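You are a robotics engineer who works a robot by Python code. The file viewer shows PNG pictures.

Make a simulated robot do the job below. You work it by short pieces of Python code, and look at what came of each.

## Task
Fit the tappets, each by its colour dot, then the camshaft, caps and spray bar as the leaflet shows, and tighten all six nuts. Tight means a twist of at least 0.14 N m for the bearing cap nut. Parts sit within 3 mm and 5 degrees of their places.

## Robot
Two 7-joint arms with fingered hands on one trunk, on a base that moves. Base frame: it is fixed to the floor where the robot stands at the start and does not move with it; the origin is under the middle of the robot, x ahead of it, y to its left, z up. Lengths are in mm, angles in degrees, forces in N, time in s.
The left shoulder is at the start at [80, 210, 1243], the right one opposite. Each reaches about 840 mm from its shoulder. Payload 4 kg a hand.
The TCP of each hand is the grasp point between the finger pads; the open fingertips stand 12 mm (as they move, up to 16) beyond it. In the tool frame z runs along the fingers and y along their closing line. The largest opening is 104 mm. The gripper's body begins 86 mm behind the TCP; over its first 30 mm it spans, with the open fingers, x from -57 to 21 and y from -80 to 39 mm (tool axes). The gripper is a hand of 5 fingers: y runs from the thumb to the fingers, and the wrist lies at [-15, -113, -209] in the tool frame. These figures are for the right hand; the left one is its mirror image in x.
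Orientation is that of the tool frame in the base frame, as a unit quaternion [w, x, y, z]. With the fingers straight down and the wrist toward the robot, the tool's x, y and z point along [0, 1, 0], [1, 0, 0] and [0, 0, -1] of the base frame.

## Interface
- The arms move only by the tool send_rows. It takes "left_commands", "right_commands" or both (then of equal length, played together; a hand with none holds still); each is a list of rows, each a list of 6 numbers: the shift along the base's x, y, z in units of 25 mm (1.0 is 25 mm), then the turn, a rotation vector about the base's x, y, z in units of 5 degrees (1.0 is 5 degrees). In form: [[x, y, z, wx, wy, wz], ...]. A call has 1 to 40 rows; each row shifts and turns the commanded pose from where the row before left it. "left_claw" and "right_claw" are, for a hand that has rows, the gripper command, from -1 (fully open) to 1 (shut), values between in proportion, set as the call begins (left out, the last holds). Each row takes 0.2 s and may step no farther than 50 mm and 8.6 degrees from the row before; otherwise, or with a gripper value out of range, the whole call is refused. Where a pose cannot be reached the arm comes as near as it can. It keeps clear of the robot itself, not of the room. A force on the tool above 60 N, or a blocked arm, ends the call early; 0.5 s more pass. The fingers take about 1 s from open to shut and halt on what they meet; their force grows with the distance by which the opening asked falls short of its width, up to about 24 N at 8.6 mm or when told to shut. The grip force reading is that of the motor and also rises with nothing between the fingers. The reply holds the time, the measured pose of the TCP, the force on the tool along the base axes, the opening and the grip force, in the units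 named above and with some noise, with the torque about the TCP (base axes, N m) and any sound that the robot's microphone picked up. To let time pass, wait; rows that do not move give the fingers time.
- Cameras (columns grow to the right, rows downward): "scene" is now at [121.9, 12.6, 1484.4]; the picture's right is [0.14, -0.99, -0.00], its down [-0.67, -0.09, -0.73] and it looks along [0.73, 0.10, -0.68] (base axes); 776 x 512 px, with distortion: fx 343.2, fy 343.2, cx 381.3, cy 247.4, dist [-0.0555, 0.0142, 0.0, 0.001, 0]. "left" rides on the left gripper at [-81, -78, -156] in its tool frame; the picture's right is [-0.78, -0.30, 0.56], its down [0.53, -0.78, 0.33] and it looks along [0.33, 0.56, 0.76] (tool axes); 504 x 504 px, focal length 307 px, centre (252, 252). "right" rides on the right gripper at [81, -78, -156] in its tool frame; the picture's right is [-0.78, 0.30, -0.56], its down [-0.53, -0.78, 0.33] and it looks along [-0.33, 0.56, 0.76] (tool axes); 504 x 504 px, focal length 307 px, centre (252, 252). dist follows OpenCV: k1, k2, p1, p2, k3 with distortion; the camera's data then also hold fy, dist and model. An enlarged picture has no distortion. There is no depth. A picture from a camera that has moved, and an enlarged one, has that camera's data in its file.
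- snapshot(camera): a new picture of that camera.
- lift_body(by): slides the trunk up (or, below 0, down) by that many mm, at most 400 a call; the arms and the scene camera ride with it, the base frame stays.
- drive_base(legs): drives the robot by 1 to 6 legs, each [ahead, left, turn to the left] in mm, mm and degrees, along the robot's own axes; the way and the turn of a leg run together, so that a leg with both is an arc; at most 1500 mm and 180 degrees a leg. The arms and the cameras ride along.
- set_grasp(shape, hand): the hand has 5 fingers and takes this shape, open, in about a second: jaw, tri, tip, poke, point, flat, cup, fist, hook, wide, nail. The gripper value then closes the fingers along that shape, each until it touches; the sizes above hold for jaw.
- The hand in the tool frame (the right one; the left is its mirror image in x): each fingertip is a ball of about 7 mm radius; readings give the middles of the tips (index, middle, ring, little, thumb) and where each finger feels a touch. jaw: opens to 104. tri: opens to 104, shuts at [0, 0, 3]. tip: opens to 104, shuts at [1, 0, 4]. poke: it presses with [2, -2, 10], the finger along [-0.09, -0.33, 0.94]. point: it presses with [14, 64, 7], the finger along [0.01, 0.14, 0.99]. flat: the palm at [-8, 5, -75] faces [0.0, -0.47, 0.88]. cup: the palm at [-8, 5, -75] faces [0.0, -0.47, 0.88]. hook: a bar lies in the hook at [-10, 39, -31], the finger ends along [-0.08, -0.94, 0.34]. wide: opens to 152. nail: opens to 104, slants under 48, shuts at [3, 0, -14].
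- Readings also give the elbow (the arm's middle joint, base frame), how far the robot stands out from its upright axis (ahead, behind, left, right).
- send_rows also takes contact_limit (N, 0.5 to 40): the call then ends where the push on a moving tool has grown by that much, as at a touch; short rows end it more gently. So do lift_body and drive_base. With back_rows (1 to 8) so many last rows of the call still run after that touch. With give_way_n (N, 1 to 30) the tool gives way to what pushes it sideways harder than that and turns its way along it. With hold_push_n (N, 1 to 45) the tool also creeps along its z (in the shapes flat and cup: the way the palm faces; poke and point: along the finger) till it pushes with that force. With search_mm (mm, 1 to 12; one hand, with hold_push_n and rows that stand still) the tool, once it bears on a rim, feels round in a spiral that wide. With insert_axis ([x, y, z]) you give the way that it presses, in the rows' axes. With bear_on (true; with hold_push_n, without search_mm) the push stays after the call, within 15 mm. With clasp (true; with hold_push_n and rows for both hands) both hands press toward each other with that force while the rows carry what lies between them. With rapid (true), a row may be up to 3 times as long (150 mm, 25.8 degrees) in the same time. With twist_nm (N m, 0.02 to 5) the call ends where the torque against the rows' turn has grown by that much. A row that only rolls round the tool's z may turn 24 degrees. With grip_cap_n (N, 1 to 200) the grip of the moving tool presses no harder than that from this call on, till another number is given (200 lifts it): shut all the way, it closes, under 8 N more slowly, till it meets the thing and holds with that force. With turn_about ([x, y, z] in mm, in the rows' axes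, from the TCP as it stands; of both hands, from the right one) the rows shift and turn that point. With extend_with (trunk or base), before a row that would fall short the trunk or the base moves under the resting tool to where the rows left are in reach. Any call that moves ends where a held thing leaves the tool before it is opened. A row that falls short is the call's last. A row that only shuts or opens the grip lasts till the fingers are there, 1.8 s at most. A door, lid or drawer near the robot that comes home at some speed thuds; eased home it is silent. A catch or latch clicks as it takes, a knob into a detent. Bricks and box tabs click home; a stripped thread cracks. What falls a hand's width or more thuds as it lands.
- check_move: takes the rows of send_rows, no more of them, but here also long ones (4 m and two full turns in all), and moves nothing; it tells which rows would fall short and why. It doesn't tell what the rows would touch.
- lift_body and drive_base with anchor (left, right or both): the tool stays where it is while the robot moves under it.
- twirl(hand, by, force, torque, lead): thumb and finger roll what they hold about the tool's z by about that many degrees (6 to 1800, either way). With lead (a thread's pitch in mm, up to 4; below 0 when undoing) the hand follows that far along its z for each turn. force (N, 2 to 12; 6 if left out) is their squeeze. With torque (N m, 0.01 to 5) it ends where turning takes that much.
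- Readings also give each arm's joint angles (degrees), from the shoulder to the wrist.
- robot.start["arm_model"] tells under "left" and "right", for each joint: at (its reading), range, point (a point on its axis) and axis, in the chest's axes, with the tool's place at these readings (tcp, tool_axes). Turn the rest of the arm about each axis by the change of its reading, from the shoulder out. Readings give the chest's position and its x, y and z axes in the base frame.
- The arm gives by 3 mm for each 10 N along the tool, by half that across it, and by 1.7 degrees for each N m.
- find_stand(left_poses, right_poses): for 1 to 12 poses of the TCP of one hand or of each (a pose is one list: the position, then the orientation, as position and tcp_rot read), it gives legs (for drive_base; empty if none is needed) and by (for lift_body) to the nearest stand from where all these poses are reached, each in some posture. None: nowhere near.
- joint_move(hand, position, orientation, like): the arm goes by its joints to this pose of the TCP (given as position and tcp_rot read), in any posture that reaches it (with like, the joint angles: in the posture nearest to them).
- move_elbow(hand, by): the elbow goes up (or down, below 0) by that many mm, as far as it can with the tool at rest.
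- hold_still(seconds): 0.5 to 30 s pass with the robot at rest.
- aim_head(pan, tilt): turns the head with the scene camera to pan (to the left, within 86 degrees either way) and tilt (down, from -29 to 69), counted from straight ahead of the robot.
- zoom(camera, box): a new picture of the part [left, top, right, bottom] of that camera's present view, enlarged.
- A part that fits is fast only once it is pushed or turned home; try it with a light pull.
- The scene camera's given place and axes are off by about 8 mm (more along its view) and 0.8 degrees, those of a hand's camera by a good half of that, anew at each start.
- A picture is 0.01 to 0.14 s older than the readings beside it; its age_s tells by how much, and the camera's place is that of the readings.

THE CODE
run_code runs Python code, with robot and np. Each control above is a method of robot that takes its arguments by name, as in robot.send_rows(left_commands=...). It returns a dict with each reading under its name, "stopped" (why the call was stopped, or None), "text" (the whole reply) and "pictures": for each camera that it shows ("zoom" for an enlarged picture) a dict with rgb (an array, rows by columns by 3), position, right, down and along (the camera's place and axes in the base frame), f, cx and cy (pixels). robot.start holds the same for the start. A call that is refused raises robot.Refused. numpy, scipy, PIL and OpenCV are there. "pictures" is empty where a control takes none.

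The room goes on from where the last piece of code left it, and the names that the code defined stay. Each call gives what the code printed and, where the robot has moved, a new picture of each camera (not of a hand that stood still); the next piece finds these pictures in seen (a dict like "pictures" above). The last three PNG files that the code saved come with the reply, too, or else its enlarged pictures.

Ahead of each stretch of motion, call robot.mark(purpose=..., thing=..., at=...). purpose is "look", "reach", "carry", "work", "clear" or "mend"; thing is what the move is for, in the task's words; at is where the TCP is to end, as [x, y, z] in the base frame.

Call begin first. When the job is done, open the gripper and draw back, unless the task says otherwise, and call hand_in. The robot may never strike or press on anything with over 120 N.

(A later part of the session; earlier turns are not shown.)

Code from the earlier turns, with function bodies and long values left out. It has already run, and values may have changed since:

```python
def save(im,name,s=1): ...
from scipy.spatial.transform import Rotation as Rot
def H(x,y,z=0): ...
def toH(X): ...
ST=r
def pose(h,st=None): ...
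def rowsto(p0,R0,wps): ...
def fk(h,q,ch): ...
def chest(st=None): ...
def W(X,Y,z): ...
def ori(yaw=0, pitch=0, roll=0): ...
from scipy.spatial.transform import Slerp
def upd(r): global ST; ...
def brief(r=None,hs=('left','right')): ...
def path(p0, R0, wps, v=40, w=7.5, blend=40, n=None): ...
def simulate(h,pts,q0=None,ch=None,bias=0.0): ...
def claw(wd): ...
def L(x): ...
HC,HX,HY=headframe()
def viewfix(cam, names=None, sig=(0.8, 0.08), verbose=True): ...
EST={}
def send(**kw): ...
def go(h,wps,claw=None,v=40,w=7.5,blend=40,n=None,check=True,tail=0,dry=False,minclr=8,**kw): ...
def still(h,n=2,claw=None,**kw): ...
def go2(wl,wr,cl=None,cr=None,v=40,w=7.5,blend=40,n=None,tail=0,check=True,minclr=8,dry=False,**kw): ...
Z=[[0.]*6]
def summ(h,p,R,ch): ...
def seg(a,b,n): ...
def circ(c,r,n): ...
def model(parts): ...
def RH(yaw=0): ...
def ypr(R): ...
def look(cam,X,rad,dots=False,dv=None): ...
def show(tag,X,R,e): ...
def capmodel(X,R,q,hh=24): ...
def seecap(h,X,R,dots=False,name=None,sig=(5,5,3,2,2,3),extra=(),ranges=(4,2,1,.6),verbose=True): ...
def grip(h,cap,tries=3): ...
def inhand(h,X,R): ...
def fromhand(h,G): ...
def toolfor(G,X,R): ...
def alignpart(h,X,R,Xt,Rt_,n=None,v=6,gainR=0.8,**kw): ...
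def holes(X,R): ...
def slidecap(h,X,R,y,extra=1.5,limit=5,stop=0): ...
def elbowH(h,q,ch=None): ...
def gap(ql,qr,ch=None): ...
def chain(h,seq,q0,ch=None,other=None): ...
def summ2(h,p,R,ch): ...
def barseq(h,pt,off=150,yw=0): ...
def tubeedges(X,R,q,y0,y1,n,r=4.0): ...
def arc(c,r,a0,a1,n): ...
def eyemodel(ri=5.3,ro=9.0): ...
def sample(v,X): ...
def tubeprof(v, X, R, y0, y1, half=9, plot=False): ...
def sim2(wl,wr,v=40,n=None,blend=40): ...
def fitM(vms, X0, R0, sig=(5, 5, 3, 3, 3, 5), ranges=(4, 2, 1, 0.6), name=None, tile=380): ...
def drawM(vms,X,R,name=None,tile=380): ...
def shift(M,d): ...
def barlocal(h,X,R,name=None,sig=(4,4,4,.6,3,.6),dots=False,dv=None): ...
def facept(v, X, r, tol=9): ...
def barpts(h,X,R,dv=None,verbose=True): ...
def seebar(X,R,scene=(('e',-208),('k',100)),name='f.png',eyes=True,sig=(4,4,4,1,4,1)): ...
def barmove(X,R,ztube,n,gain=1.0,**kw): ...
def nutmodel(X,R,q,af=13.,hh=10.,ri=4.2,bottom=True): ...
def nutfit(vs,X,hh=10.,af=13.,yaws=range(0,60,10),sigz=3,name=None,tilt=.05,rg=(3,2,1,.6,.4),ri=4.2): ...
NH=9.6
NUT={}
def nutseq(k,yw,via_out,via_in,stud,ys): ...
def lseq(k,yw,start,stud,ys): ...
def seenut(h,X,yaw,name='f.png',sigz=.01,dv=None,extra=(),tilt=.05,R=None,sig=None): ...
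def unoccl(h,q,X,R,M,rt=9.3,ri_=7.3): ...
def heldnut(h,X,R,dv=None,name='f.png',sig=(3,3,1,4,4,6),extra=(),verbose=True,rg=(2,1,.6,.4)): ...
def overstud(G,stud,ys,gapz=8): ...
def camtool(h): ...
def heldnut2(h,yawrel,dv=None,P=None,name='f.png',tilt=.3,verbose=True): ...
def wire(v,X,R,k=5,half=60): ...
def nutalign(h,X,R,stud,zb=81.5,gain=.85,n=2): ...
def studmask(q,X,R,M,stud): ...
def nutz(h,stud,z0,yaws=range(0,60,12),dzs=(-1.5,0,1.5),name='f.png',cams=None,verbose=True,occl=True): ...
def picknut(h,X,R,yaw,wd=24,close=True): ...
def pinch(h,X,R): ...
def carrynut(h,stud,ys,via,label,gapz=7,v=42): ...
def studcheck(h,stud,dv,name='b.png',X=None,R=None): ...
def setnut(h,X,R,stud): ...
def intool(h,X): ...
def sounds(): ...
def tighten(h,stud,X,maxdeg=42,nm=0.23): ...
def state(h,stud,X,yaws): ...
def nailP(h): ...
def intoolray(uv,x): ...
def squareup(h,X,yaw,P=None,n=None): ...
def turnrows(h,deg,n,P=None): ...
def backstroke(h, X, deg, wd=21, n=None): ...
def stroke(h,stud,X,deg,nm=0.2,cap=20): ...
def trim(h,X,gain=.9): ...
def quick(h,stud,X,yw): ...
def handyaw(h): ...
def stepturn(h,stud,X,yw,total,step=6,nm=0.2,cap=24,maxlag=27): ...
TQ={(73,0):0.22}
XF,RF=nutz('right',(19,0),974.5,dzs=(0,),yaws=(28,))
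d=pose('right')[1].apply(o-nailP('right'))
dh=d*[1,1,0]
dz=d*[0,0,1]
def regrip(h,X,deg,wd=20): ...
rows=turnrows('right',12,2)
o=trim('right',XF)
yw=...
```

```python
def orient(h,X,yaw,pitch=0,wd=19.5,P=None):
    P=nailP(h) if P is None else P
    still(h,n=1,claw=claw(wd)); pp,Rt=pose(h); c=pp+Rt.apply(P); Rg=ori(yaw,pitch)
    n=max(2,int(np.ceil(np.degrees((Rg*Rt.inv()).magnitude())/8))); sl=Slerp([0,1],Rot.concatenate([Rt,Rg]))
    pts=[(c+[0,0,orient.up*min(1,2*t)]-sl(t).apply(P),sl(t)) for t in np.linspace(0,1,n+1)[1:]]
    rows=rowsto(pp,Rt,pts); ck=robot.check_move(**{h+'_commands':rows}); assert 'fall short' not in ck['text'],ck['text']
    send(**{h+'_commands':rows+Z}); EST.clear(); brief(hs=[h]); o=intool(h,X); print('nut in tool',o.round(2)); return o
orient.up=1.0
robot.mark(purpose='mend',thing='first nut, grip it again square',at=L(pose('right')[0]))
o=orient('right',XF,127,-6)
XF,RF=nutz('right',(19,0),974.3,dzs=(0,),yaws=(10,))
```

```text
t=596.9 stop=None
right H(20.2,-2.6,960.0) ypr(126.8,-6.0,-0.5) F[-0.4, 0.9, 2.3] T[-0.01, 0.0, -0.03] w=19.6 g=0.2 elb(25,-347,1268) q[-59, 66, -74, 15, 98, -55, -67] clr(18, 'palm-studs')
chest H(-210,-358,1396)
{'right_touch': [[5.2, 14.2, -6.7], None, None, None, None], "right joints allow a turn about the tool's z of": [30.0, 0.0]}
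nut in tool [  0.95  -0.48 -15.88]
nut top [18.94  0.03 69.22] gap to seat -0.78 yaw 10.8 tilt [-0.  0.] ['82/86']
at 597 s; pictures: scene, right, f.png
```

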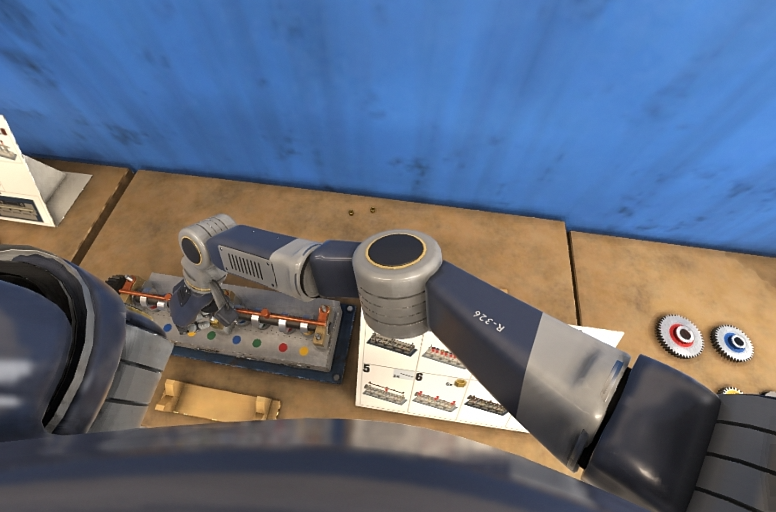

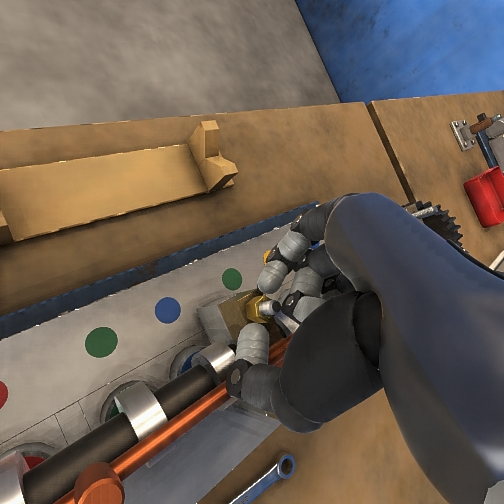

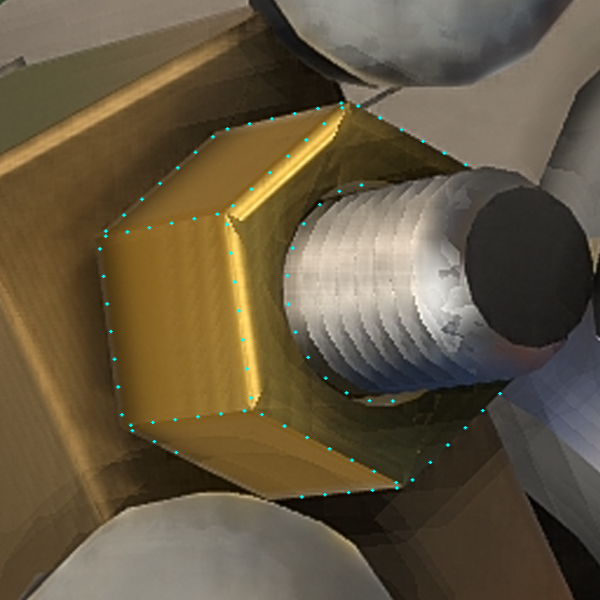

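```python
def stepturn(h,stud,X,yw,total,step=6,nm=0.2,cap=24,maxlag=25,pre=6):
    if ST[h+'_gripper_force']<10: grip(h,cap)
    done=0; ims=[]; P=nailP(h); Ts=[]; sx=1 if h=='right' else -1
    while True:
        yw,o,e=quick(h,stud,X,yw); Rt=pose(h)[1]; F=Rt.inv().apply(ST[h+'_force']); Tq=np.array(ST[h+'_wrist_torque']); f=np.array(ST[h+'_fingertips']); tc=ST.get(h+'_touch') or [None]*5
        Tn=Tq-np.cross(Rt.apply(o+[0,0,5])/1000,ST[h+'_force']); T=Tn[2]
        lag=(yw-handyaw(h)+20)%60-20; ims.append(drawM(*quick.vms,tile=320)); Ts.append(T); TLOG.append((stud,round(yw,1),round(T,3)))
        print('hand %.1f nut %.1f lag %.1f T %.2f g %.0f w %.1f'%(handyaw(h),yw,lag,T,ST[h+'_gripper_force'],ST[h+'_grip_width']),'Txy',Rt.inv().apply(Tn)[:2].round(2),'F',F.round(1),'nut',o.round(1),'tips',f[0],f[4],'touch',tc[0],tc[4],e,sounds())
        if (len(Ts)>1 and np.mean(Ts[-2:])>=nm) or done>=total or lag>maxlag or abs(o[0]-P[0])>3.5 or ST['stopped']: break
        rows=turnrows(h,step,1); d=np.zeros(3)
        want=pre*np.clip((T-.05)/.08,0,1); d[0]=np.clip((F[0]-want)*0.22,-1.2,1.2)+0.4*(o[0]-P[0]-0.1*F[0])
        d[1]=np.clip(F[1]*0.1,-.6,.6); d[2]=np.clip(F[2]*0.15+0.3*(o[2]-P[2]),-1,.4); d=Rt.apply(d)
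        rows[0][:3]=L(np.array(rows[0][:3])+d/25); send(**{h+'_commands':rows}); done+=step; yw-=step*0.5
    while len(ims)%5: ims.append(ims[0]*0)
    save(np.concatenate([np.concatenate(ims[i:i+5],1) for i in range(0,len(ims),5)],0),'f.png'); return yw
TLOG=[]; NP0=np.array([1.6,-1.3,-14.2])
o=trim('right',XF); print(ST['right_force'],ST.get('right_touch'))
robot.mark(purpose='work',thing='first nut, tighten',at=L(pose('right')[0]))
if np.abs(o-nailP('right')).max()<1.5: yw=stepturn('right',(19,0),XF,130.8,54,step=6,nm=0.22,maxlag=25)
```

```text
nut in tool [  2.24  -0.77 -15.57]
[0.3, -0.2, -0.2] [[5.8, 13.1, -6.2], None, None, None, None]
grip 24.1 7.0 [[-0.9, 5.8, -7.1], None, None, None, [-0.7, -7.5, -9.6]]
hand 126.7 nut 131.0 lag 4.3 T 0.01 g 24 w 7.0 Txy [-0.   -0.04] F [-0.6  2.6 -3.6] nut [  2.1  -2.  -14.6] tips [  3.6   9.8 -11.5] [  1.9 -12.8 -16. ] touch [-0.9, 5.8, -7.1] [-0.7, -7.5, -9.6] ['31/33'] []
hand 121.0 nut 130.1 lag 9.1 T 0.12 g 24 w 6.3 Txy [-0.04  0.02] F [ 1.   3.  -2.8] nut [  0.8  -1.9 -14.9] tips [  3.   11.4 -12.8] [  1.6 -11.6 -14.6] touch [-0.9, 6.7, -7.5] [2.4, -8.7, -8.3] ['33/36'] []
hand 115.7 nut 124.9 lag 9.2 T 0.14 g 24 w 6.2 Txy [-0.04 -0.01] F [ 0.4  1.6 -2.9] nut [  1.5  -2.4 -14.5] tips [  3.4  10.9 -11.7] [  0.8 -12.5 -16. ] touch [-0.8, 6.0, -6.2] [2.9, -7.7, -8.8] ['34/38'] []
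hand 109.4 nut 119.6 lag 10.1 T 0.20 g 25 w 5.9 Txy [-0.   -0.02] F [ 3.3  2.3 -0.5] nut [  1.   -2.3 -14.9] tips [  3.4  10.9 -11.7] [  0.8 -12.5 -16. ] touch [-1.5, 5.3, -6.5] [2.5, -8.0, -9.1] ['37/38'] []
hand 103.5 nut 114.1 lag 10.6 T 0.20 g 24 w 5.9 Txy [-0.01  0.05] F [ 5.4 -1.  -2.2] nut [  1.2  -2.2 -14.8] tips [  3.4  10.9 -11.7] [  0.8 -12.7 -15. ] touch [-1.3, 6.3, -7.6] [3.1, -7.5, -9.6] ['38/40'] []
hand 97.4 nut 109.2 lag 11.8 T 0.22 g 24 w 6.1 Txy [-0.03  0.06] F [ 6.2 -0.2 -1.3] nut [  1.1  -2.4 -14.6] tips [  3.4  10.9 -11.7] [  0.8 -12.7 -15. ] touch [-1.2, 6.6, -7.6] [2.9, -7.5, -9.5] ['37/41'] []
hand 91.4 nut 106.2 lag 14.9 T 0.23 g 24 w 6.1 Txy [0.02 0.04] F [ 6.4 -3.3 -2.7] nut [  1.6  -2.7 -14.2] tips [  3.4  10.9 -11.7] [  0.8 -12.7 -15. ] touch [0.1, 5.8, -6.9] [2.9, -8.9, -8.4] ['39/42'] []
at 603 s; pictures: scene, right, f.png
```

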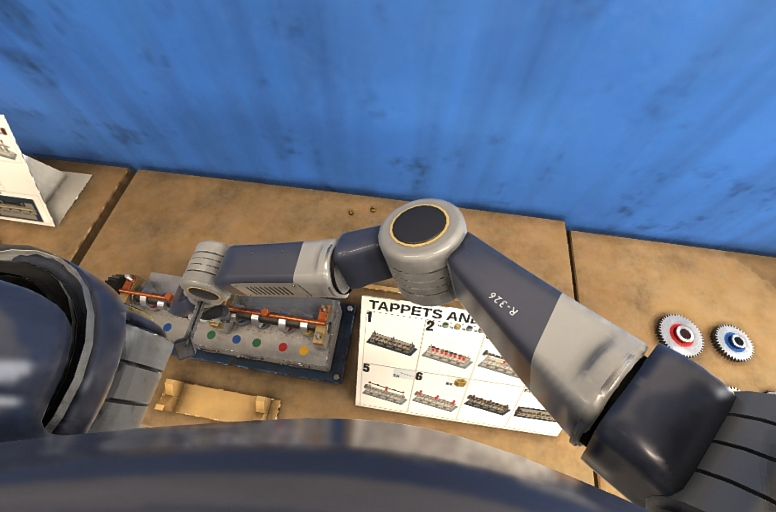

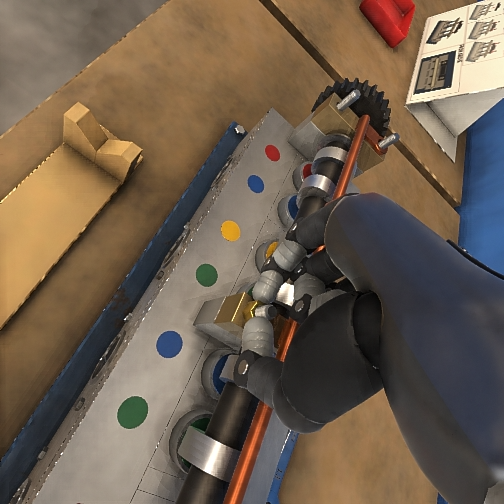

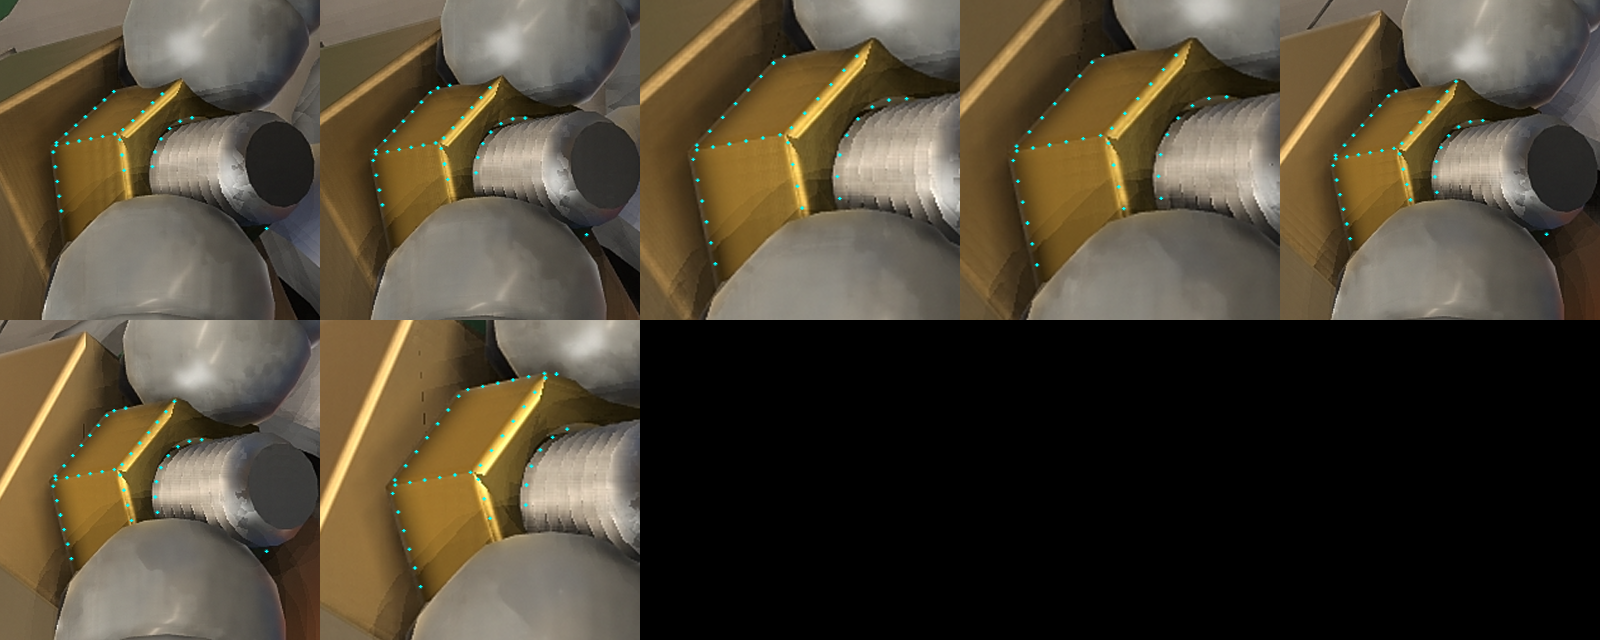

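```python
rows=turnrows('right',6,1); send(right_commands=rows)
yw,o,e=quick('right',(19,0),XF,yw-3); print(yw,ST['right_wrist_torque'],ST['right_force'],sounds())
robot.mark(purpose='clear',thing='first nut',at=L(pose('right')[0]+[0,0,60]))
still('right',n=1,claw=claw(21)); EST.clear(); brief(hs=['right'])
XF,RF=nutz('right',(19,0),974.3,dzs=(0,),yaws=(42,)); TQ[19,0]=0.23
ql=ST['left_joint angles']
def window(h,stud,z,yaws,pitch,q,ch):
    out=[]
    for y_ in yaws:
        for _ in range(1):
            p0,R0,_,_=fk(h,q,ch); qq,e,c=simulate(h,path(p0,Rot.from_matrix(R0),[(W(*stud,z),ori(y_,pitch))]),q,ch); q=qq
        print('   ',y_,q.astype(int).tolist(),e,c[:2],elbowH(h,q,ch))
    return q
ch=chest()
q=chain('left',lseq(2,3.5,(-30,430,45),(73,208),30),ql)
print('rear'); q=window('left',(73,208),964,(90,60,30,0,-30),0,q,ch)
print('front'); q=window('left',(19,208),960,(35,0,-35,-70),5,q,ch)
```

```text
103.30947354751729 [0.0, -0.01, 0.21] [-6.6, -1.8, 1.4] []
t=606.2 stop=None
right H(19.6,0.3,960.9) ypr(86.0,-6.3,-0.0) F[0.4, -0.4, -0.8] T[0.01, 0.02, -0.04] w=21.3 g=0.0 elb(62,-375,1285) q[-50, 68, -96, 41, 73, -39, 11] clr(20, 'palm-studs')
chest H(-210,-357,1397)
{'left_mean force': [0.03, -0.04, -0.1], 'right_mean force': [0.03, 0.5, -0.13], "right joints allow a turn about the tool's z of": [70.0, -40.0]}
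nut top [19.03 -0.01 69.36] gap to seat -0.64 yaw 43.9 tilt [-0. -0.] ['64/70']
lift [90, 50, 0, 50, 26, -73, -46] 0.0 (180, 'elbow-studs', 2) arm 180 [-126.   68. 1187.] 
out [21, 29, -36, 75, 5, -63, 20] 0.0 (36, 'fing-wall', 20) arm 80 [  -9.  -92. 1125.] 
hover [17, 29, -37, 59, 3, -48, 24] 0.0 (26, 'fing-wall', 3) arm 79 [  -6. -101. 1126.] 
pick [13, 31, -37, 42, 1, -35, 28] 0.0 (26, 'fing-wall', 0) arm 66 [   7. -107. 1130.] 
up [19, 29, -37, 64, 3, -54, 23] 0.0 (26, 'fing-wall', 0) arm 79 [  -7.  -96. 1126.] 
in [72, 20, -10, 94, 22, -82, -28] 0.0 (32, 'fing-wall', 0) arm 104 [-105.  -68. 1107.] 
over [79, 14, -6, 96, 25, -81, -39] 0.1 (70, 'palm-studs', 3) arm 110 [-120.  -96. 1100.] 
down [79, 12, -6, 92, 26, -75, -42] 0.0 (37, 'palm-studs', 0) arm 101 [-122. -107. 1098.] 
rear
    90 [64, 7, -12, 94, -22, -72, 40] 0.0 (24, 'palm-studs') [-125. -132. 1095.]
    60 [72, 5, -8, 96, 3, -64, -3] 0.0 (22, 'palm-studs') [-129. -142. 1095.]
    30 [79, 11, -6, 90, 26, -73, -43] 0.0 (22, 'palm-studs') [-123. -112. 1097.]
    0 [83, 21, -7, 78, 38, -88, -73] 0.2 (24, 'palm-studs') [-119.  -60. 1108.]
    -30 [83, 33, -12, 62, 43, -100, -97] 0.1 (24, 'palm-studs') [-113.   -3. 1133.]
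front
    35 [86, 4, -2, 94, 32, -71, -52] 0.2 (20, 'palm-studs') [-129. -148. 1095.]
    0 [90, 19, -3, 78, 43, -93, -83] 0.2 (16, 'palm-studs') [-129.  -70. 1105.]
    -35 [90, 33, -10, 58, 45, -108, -109] 0.1 (20, 'palm-studs') [-130.   -2. 1133.]
    -70 [87, 47, -28, 39, 49, -114, -135] 2.0 (18, 'palm-studs') [-124.   59. 1178.]
at 606 s; pictures: scene, right, f.png
```

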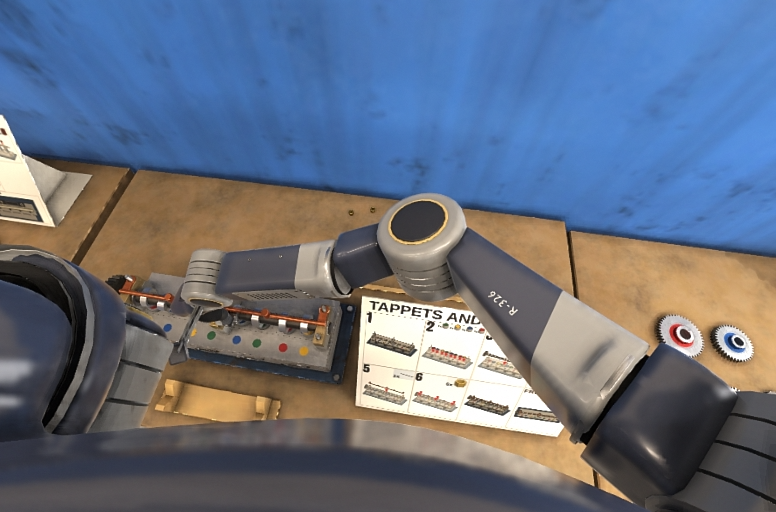

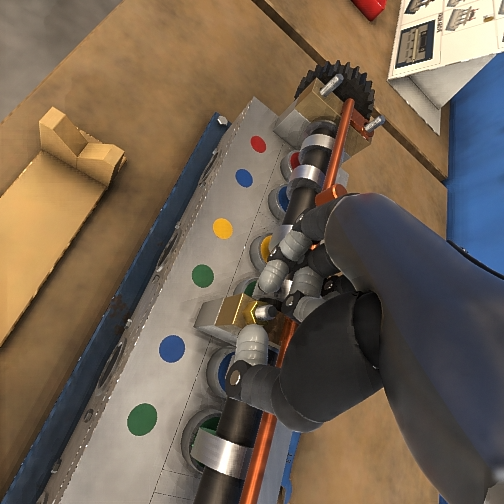

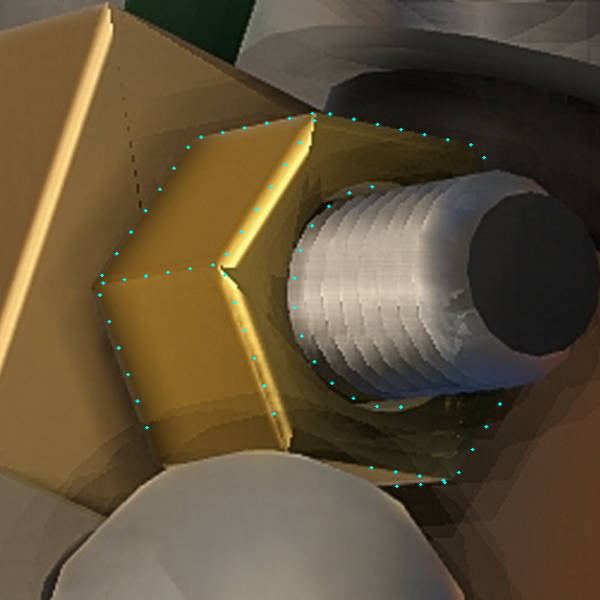

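```python
pr_,Rr=pose('right'); pl,Rl=pose('left'); X2=NUT[2][0]
wr=[(pr_+[0,0,45],Rr),(W(90,-60,1070),ori(80)),(W(240,-330,1120),ori(45)),(W(240,-620,1190),ori(20))]
wl=[(W(20,400,1100),ori(40)),(W(180,230,1070),ori(28)),(W(360,-130,990),ori(3.5)),(X2+[0,0,50]-HX*3,ori(3.5))]
q=sim2(wl,wr,v=40,blend=25); go2(wl,wr,v=40,blend=25,dry=True)
```

```text
23 [((24, 'upper', 'cam'), 2), ((29, 'fing-wall'), 22), ((38, 'palm-studs'), 0)] [ 16.  28. -34.  55.   1. -45.  24.] [ 77.  96. -94. 114.  82. -49.  21.]
23 every row is in reach {'left': (array([ 16.,  28., -34.,  55.,   1., -45.,  24.]), np.float64(0.0), (29, 'fing-wall', 22)), 'right': (array([ 77.,  96., -94., 114.,  82., -49.,  21.]), np.float64(0.0), (38, 'palm-studs', 0))}
at 606 s; pictures: scene
```

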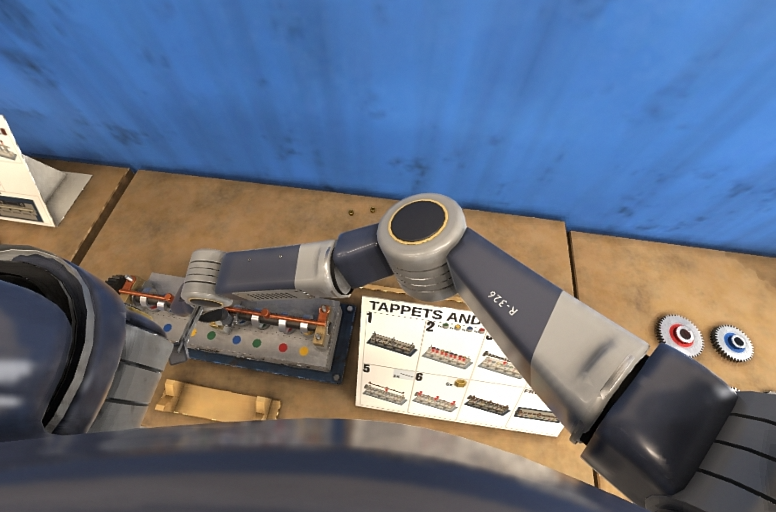

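```python
wr=[(pr_+[0,0,40],Rr),(W(100,-50,1055),ori(88)),(W(240,-330,1110),ori(50)),(W(270,-600,1160),ori(25))]
wl=[(W(-10,425,1100),ori(25)),(W(180,250,1070),ori(20)),(W(360,-130,990),ori(3.5)),(X2+[0,0,48]-HX*2,ori(3.5))]
q=sim2(wl,wr,v=42,blend=25)
robot.mark(purpose='reach',thing='third nut',at=L([*X2[:2],831]))
upd(robot.set_grasp(shape='tip',hand='left')); EST.clear()
go2(wl,wr,cl=claw(24),v=42,blend=25,tail=1); brief(); print(ST['left_fingertips'])
X,R=seenut('left',X2,NUT[2][1])
```

```text
24 [((62, 'upper', 'cam'), 1), ((28, 'fing-wall'), 23), ((37, 'palm-studs'), 0)] [ 14.  28. -32.  55.   1. -44.  23.] [ 70.  91. -97. 107.  79. -47.  17.]
t=613.5 stop=None
left H(396.5,-185.0,874.2) ypr(3.6,-0.0,0.0) F[0.9, -0.3, 0.0] T[-0.02, 0.0, -0.02] w=24.5 g=0.0 elb(-10,-111,1126) q[14, 28, -32, 54, 1, -43, 23] clr(30, 'fing-wall')
right H(277.8,-596.8,1161.9) ypr(24.1,-0.0,0.0) F[-0.6, -0.4, -0.3] T[0.0, 0.02, 0.03] w=21.7 g=0.1 elb(-42,-858,1399) q[68, 90, -96, 107, 76, -48, 19] clr(135, 'fing-wall')
chest H(-210,-359,1400)
{"left joints allow a turn about the tool's z of": [70.0, -70.0], "right joints allow a turn about the tool's z of": [170.0, -180.0]}
[[-0.2, 18.5, 4.4], [8.9, -3.8, -47.9], [25.1, -7.1, -55.9], [36.2, -8.1, -63.0], [-0.3, -20.4, 2.9]]
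nut [ 398.22 -187.11  829.56] ypr [4.29 0.   0.  ] ['111/111']
   in tool [-2.23  1.55 44.64]
at 613 s; pictures: scene, right, left, f.png
```

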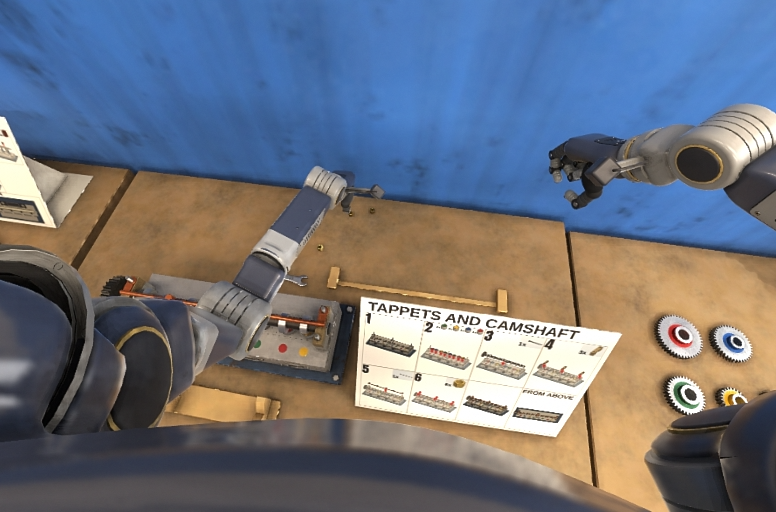

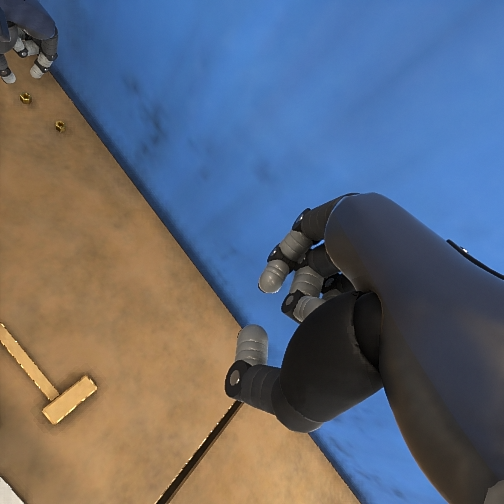

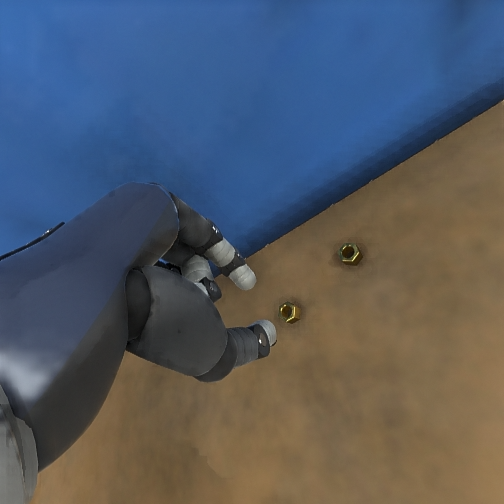

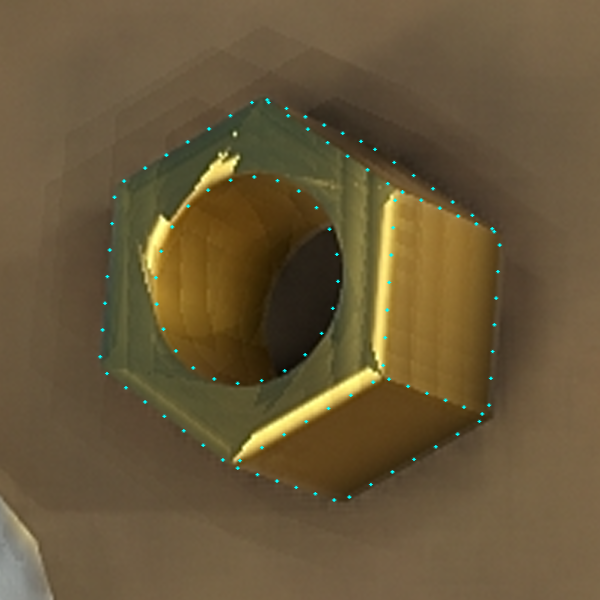

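```python
X,R,off=picknut('left',X,R,ypr(R)[0])
if abs(off[0]+.3)<1.3 and abs(off[1])<2.5 and off[2]<3.5: X,R=pinch('left',X,R)
```

```text
t=616.1 stop=stopped in row 8 (left hand): the force on the tool changed by as much as was asked; the commanded pose now lies on the row's line, as far along as the tool got
left H(398.9,-185.3,832.5) ypr(4.1,0.0,0.2) F[-0.1, -0.3, 0.3] T[-0.01, -0.01, 0.0] w=24.9 g=0.0 elb(5,-119,1128) q[11, 30, -31, 43, 0, -35, 26] clr(26, 'fing-wall')
chest H(-210,-360,1396)
{'left_touch': [[-2.9, 19.9, 12.3], None, None, None, None], "left joints allow a turn about the tool's z of": [60.0, -60.0], 'stopped in row 8 (left hand)': "the force on the tool changed by as much as was asked; the commanded pose now lies on the row's line, as far along as the tool got"}
[[-0.2, 18.3, 3.7], [8.9, -3.8, -47.9], [25.1, -7.1, -55.9], [36.2, -8.1, -63.0], [-0.3, -20.4, 2.9]]
nut [ 396.51 -187.15  829.56] ypr [4.22 0.   0.  ] ['105/111']
   in tool [-1.72 -2.47  2.93]
   by the camera [-0.53 -2.24  3.15]
t=617.8 stop=None
left H(397.5,-184.8,832.0) ypr(4.1,0.0,0.2) F[0.8, 0.5, 2.8] T[-0.03, -0.07, 0.05] w=11.0 g=7.1 elb(3,-116,1129) q[11, 30, -31, 43, -1, -35, 26] clr(26, 'fing-wall')
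chest H(-210,-360,1396)
{'left_touch': [[-2.0, 6.8, 5.8], None, None, None, [0.5, -6.2, 3.1]], "left joints allow a turn about the tool's z of": [60.0, -60.0]}
[[-0.7, 11.7, 4.2], [7.8, -2.5, -54.1], [25.0, -6.9, -62.4], [36.0, -7.1, -67.0], [-0.4, -12.5, 1.7]]
nut [ 398.97 -187.53  829.81] ypr [0.78 3.21 0.12] ['69/69']
   off the pinch [-1.27 -0.12  0.7 ] bottom [ 398.41 -187.51  -85.18]
at 618 s; pictures: scene, left, a.png, f.png
```

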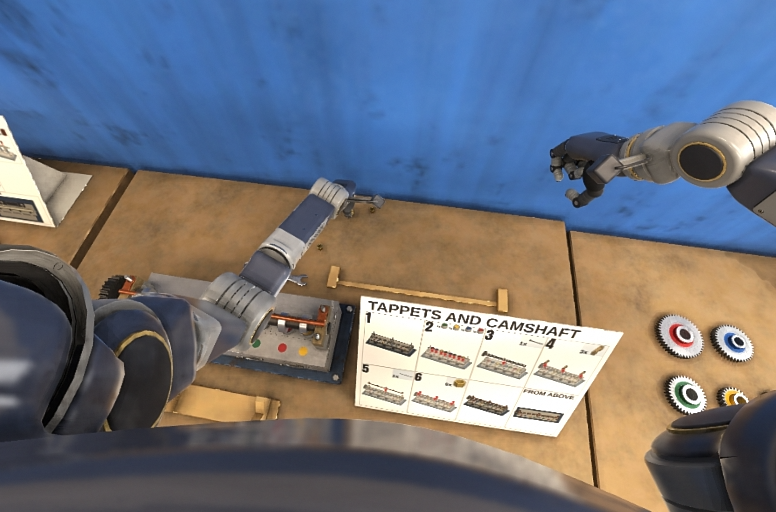

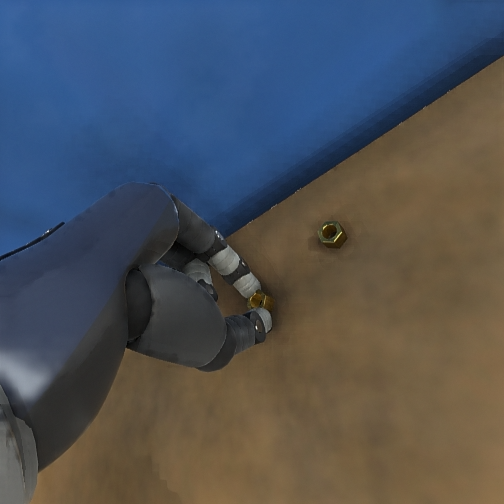

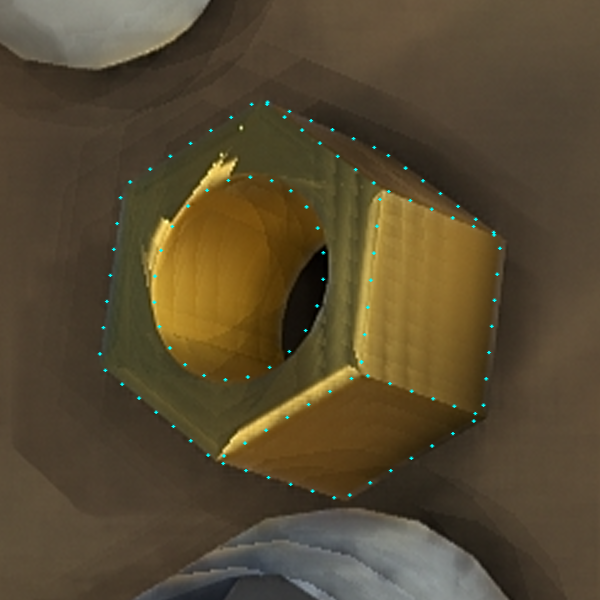

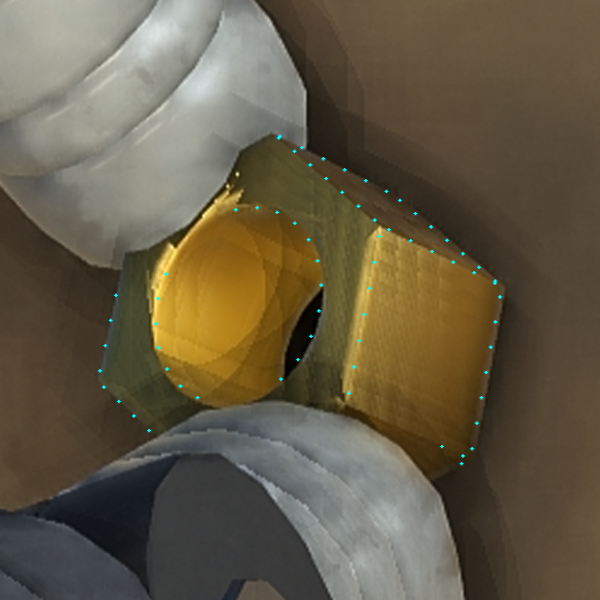

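```python
robot.mark(purpose='carry',thing='third nut to the rear stud of the left cap',at=L(W(73,208,985)))
send(left_commands=[[0,0,4/25,0,0,0],[0,0,6/25,0,0,0]]+Z); brief(hs=['left']); print(ST['left_fingertips'])
X,R=heldnut2('left',-2,P=(-1.2,-.6,2.8),tilt=3)
```

```text
t=618.9 stop=None
left H(399.0,-184.9,839.3) ypr(4.1,0.0,0.2) F[-0.3, 0.1, 0.5] T[-0.04, -0.07, 0.01] w=10.9 g=7.6 elb(2,-115,1125) q[12, 30, -31, 45, 0, -36, 25] clr(26, 'fing-wall')
chest H(-209,-360,1396)
{'left_touch': [[-0.8, 7.6, 3.9], None, None, None, [-1.5, -6.3, 3.0]], "left joints allow a turn about the tool's z of": [60.0, -60.0]}
[[-0.7, 11.7, 4.2], [8.6, -2.3, -59.2], [24.3, -3.9, -64.7], [37.0, -5.5, -71.0], [-1.5, -12.1, 1.5]]
nut [ 400.29 -187.59  838.01] ypr [ 1.88  5.86 -2.38] ['52/53']
   off the pinch [-0.79  0.19  0.3 ] bottom [ 399.28 -188.03  -76.93]
at 619 s; pictures: scene, left, f.png
```

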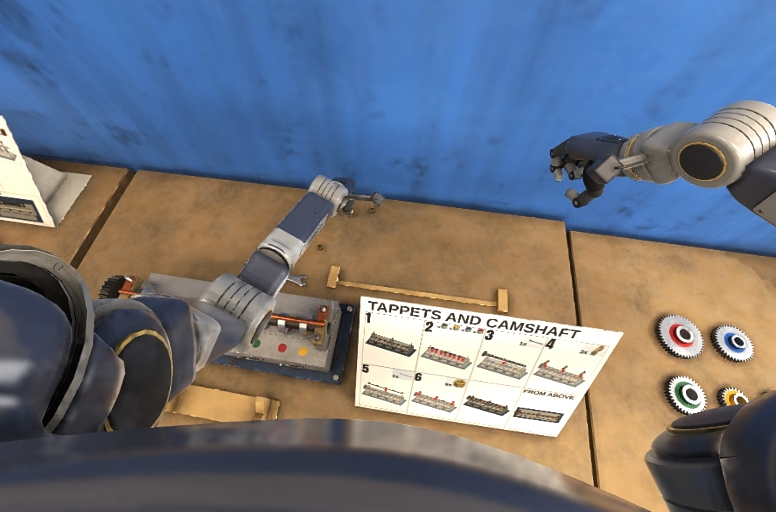

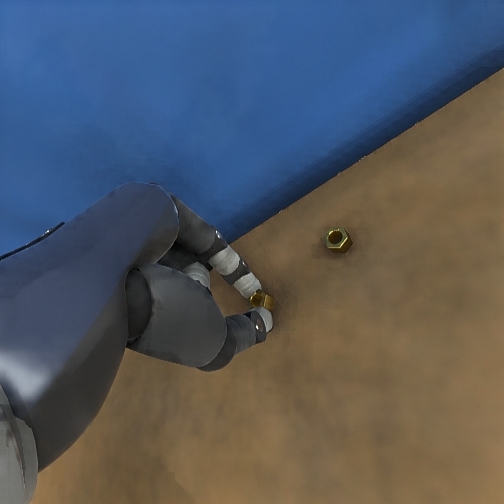

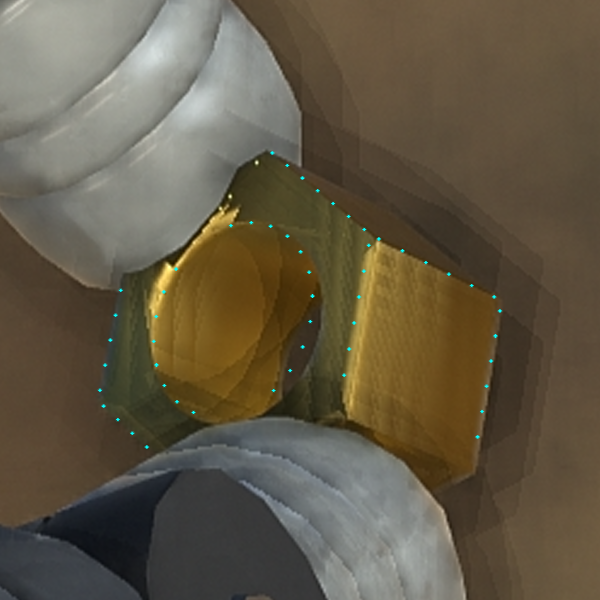

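```python
robot.mark(purpose='mend',thing='third nut, pinch it again deeper',at=L([*X2[:2],831]))
send(left_commands=[[0,0,-4/25,0,0,0],[0,0,-3/25,0,0,0],[0,0,-1.5/25,0,0,0],[0,0,-1/25,0,0,0]],contact_limit=2); brief(hs=['left'])
still('left',n=1,claw=claw(21))
X,R=seenut('left',X2+HX*1,3,name='a.png')
def bycam(h,X): v=look(h,X,15); return pose(h)[1].inv().apply(X-v[1]['position'])+camtool(h)
o=bycam('left',X); print(o,ST['left_force'],ST.get('left_touch'),ST['left_fingertips'])
```

```text
t=620.0 stop=None
left H(398.8,-184.0,833.0) ypr(4.1,0.0,0.2) F[-0.1, 0.0, 0.4] T[0.02, 0.0, 0.0] w=10.9 g=7.1 elb(-1,-114,1125) q[12, 30, -31, 43, 0, -35, 26] clr(27, 'fing-wall')
chest H(-210,-360,1396)
{'left_touch': [[-1.9, 7.0, 3.9], None, None, None, [-1.2, -5.9, 3.5]], "left joints allow a turn about the tool's z of": [60.0, -60.0]}
nut [ 398.2  -187.85  829.56] ypr [2.19 0.   0.  ] ['105/111']
   in tool [-4.04 -0.77  3.33]
[-1.93 -1.01  3.45] [-0.3, 0.8, -0.3] [[-4.4, 19.0, 12.0], None, None, None, None] [[-0.8, 17.4, 3.5], [8.6, -2.3, -59.2], [24.3, -3.9, -64.7], [37.0, -5.5, -71.0], [0.0, -16.5, 2.8]]
at 621 s; pictures: scene, left, a.png
```

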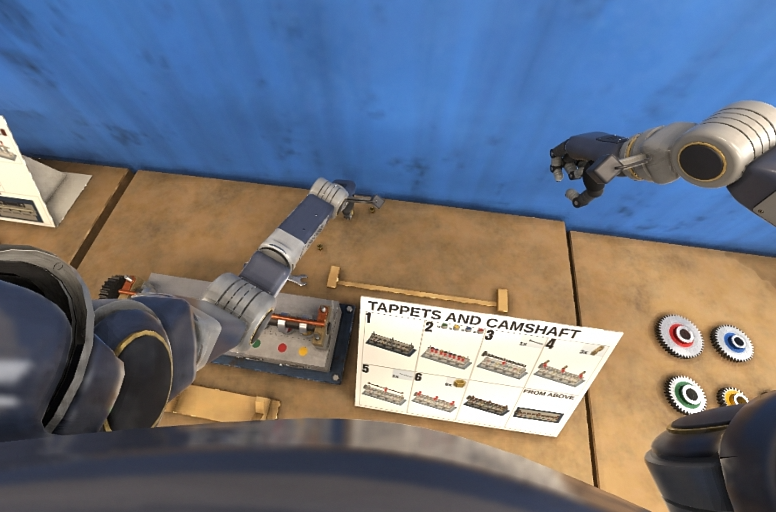

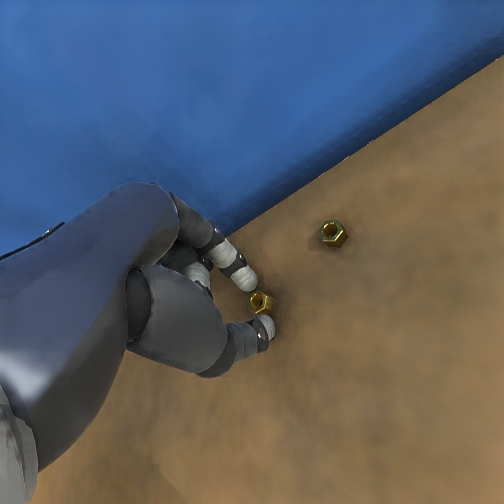

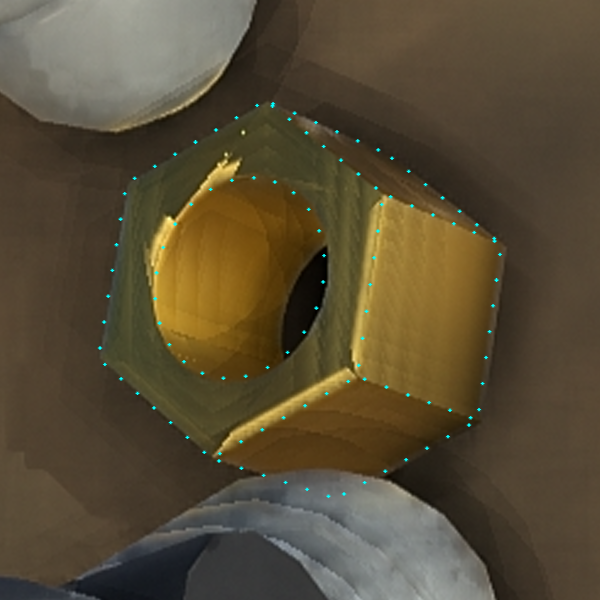

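```python
pp,Rt=pose('left'); Rg=ori(handyaw('left')-1,2.5); d=Rt.apply([-1.2,-.3,0])+[0,0,-1.6]
send(left_commands=rowsto(pp,Rt,[(pp+d*[1,1,.2],Rg),(pp+d,Rg)])+Z); brief(hs=['left']); print(bycam('left',X))
send(left_commands=Z*2,left_claw=1,grip_cap_n=7.5); brief(hs=['left']); print(ST['left_fingertips'])
robot.mark(purpose='carry',thing='third nut to the rear stud of the left cap',at=L(W(73,208,985)))
send(left_commands=[[0,0,5/25,0,0,0],[0,0,7/25,0,0,0]]+Z); brief(hs=['left']); print(ST['left_fingertips'])
X,R=heldnut2('left',0,P=(-.8,-.6,2.2),tilt=3)
```

```text
t=622.3 stop=None
left H(400.1,-186.0,833.2) ypr(3.1,2.4,-0.2) F[0.1, 1.4, 5.2] T[-0.01, 0.11, -0.04] w=20.9 g=0.1 elb(-3,-117,1121) q[12, 28, -31, 44, -2, -32, 26] clr(27, 'fing-wall')
chest H(-209,-359,1396)
{'left_touch': [None, None, None, None, [-1.9, -20.6, 11.8]], "left joints allow a turn about the tool's z of": [60.0, -60.0]}
[-1.17 -2.7   3.73]
t=623.9 stop=None
left H(398.1,-185.9,832.4) ypr(3.1,2.5,-0.2) F[-3.4, 0.4, 6.0] T[-0.01, 0.09, 0.01] w=9.4 g=7.7 elb(-5,-115,1120) q[12, 28, -31, 44, -2, -32, 26] clr(27, 'fing-wall')
chest H(-209,-359,1396)
{'left_mean force': [-1.71, 0.17, 6.01], 'left_touch': [[-1.1, 4.7, 3.4], None, None, None, [-1.3, -12.8, 6.7]], 'right_mean force': [0.2, 0.0, -0.02], "left joints allow a turn about the tool's z of": [60.0, -60.0]}
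[[-0.7, 10.4, 4.1], [8.9, -2.4, -53.7], [25.5, -7.8, -62.1], [35.8, -7.8, -68.4], [-0.2, -13.1, 2.9]]
t=625.0 stop=None
left H(399.9,-185.3,842.1) ypr(3.3,2.5,-0.3) F[0.0, -0.1, -0.5] T[0.02, -0.03, 0.0] w=9.9 g=7.1 elb(-8,-113,1123) q[13, 28, -31, 47, -2, -34, 25] clr(29, 'fing-wall')
chest H(-210,-360,1398)
{'left_touch': [[-0.5, 5.8, 3.3], None, None, None, [0.8, -7.4, 2.7]], "left joints allow a turn about the tool's z of": [60.0, -70.0]}
[[-0.7, 10.4, 4.1], [8.6, -1.8, -58.6], [24.8, -5.7, -64.7], [36.6, -5.1, -71.4], [-0.2, -13.1, 2.9]]
nut [ 396.84 -187.16  840.06] ypr [ 1.03  3.19 -1.86] ['56/62']
   off the pinch [ 0.67 -1.35  0.37] bottom [ 396.29 -187.49  -74.92]
at 625 s; pictures: scene, left, f.png
```

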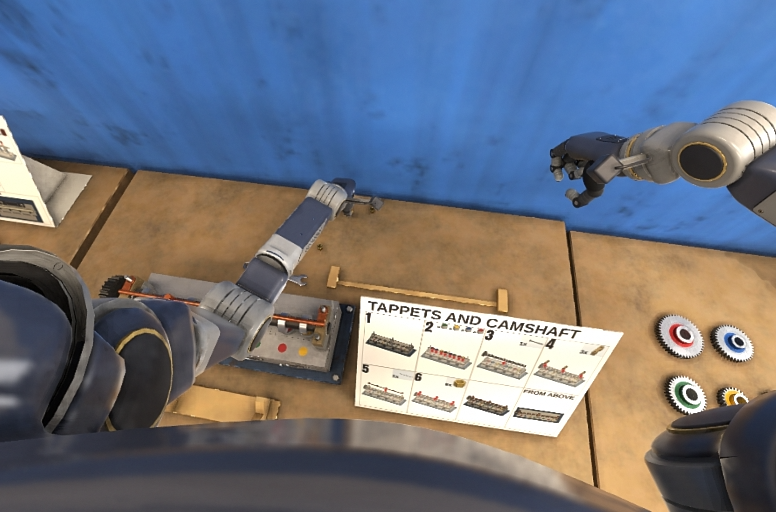

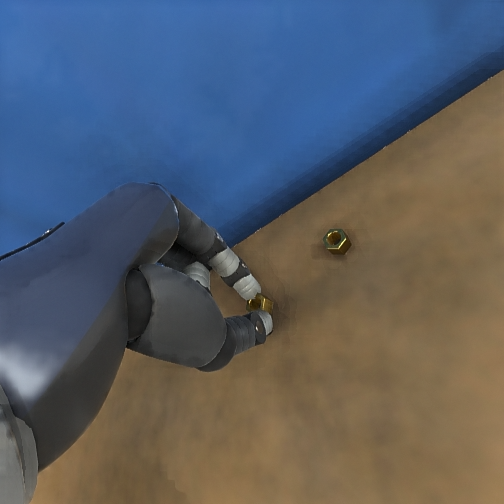

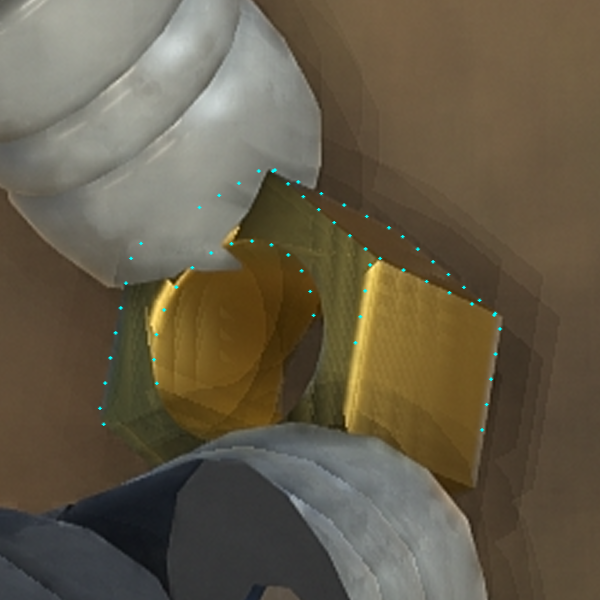

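```python
def heldnut3(h,P,dv=None,name='f.png',tilt=1.0,verbose=True):
    # start from an upright nut
    P=np.array(P,float); pp,Rt=pose(h); X=pp+Rt.apply(P); R=RH(handyaw(h))
    v=look(h,X-[0,0,4],15,dv=dv); q=v[1]; D=np.linalg.norm(P-camtool(h))
    X=q['position']+Rt.apply(P-camtool(h)); Xn=X.copy()
    for rr in ((1.5,1,.6,.4),(.8,.5,.3)):
        vms=[(*v,unoccl(h,q,Xn,R,nutmodel(Xn,R,q,13,NH)))]
        Xn,R,e=fitM(vms,Xn,R,sig=(2,2,.05,tilt,tilt,5),ranges=rr)
        d=Xn-q['position']; Xn=q['position']+d*D/np.linalg.norm(d)
    if name: drawM(vms,Xn,R,name,tile=600)
    if verbose: show('nut',Xn,R,e); print('   in tool',(P+Rt.inv().apply(Xn-X)).round(2),'bottom',toH(Xn+R.apply([0,0,-10])).round(2))
    return Xn,R
def carrynut(h,stud,ys,via,P,pitch=0,gapz=8,v=42,lift=35):
    Rs=ori(ys,pitch); tp=H(*stud,79.5+gapz+10)-Rs.apply(P); pp,Rt=pose(h)
    wps=[(pp+[0,0,lift],Rt)]+via+[(tp+[0,0,35],Rs),(tp,Rs)]
    go(h,wps,dry=True,blend=25,v=v)
    r=go(h,wps,v=v,blend=25,tail=1); brief(hs=[h]); assert r['stopped'] is None and r[h+'_grip_width']>6
    dv=viewfix(h); X,R=heldnut3(h,P,dv); studcheck(h,stud,dv); return X,R
PL=np.array([-.4,-1.6,2.5])
X,R=carrynut('left',(73,208),45,[(W(340,-110,1000),ori(8,2.5)),(W(160,150,1045),ori(35,2.5))],PL,pitch=2.5)
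```

```text
17 every row is in reach (array([ 70.,   8.,   1., 100.,  16., -72., -25.]), np.float64(0.0), (27, 'fing-wall', 0))
t=628.7 stop=None
left H(74.0,208.7,1004.3) ypr(44.9,2.6,0.3) F[-0.1, -0.4, 0.3] T[0.01, -0.03, -0.01] w=9.9 g=7.1 elb(-115,-131,1098) q[65, 8, 6, 100, 16, -72, -26] clr(65, 'palm-studs')
chest H(-210,-360,1397)
{'left_touch': [[-1.8, 6.3, 3.4], None, None, None, [-0.4, -7.5, 2.6]], "left joints allow a turn about the tool's z of": [180.0, -210.0]}
left view [-1.18 -0.19  0.1  -0.01 -0.07  0.  ] ['d1', 'd2']
nut [  73.42  207.82 1003.31] ypr [42.32  0.19 -0.24] ['56/59']
   in tool [-0.55 -1.69  2.62] bottom [ 73.42 207.77  88.31]
at 629 s; pictures: scene, left, f.png, b.png
```

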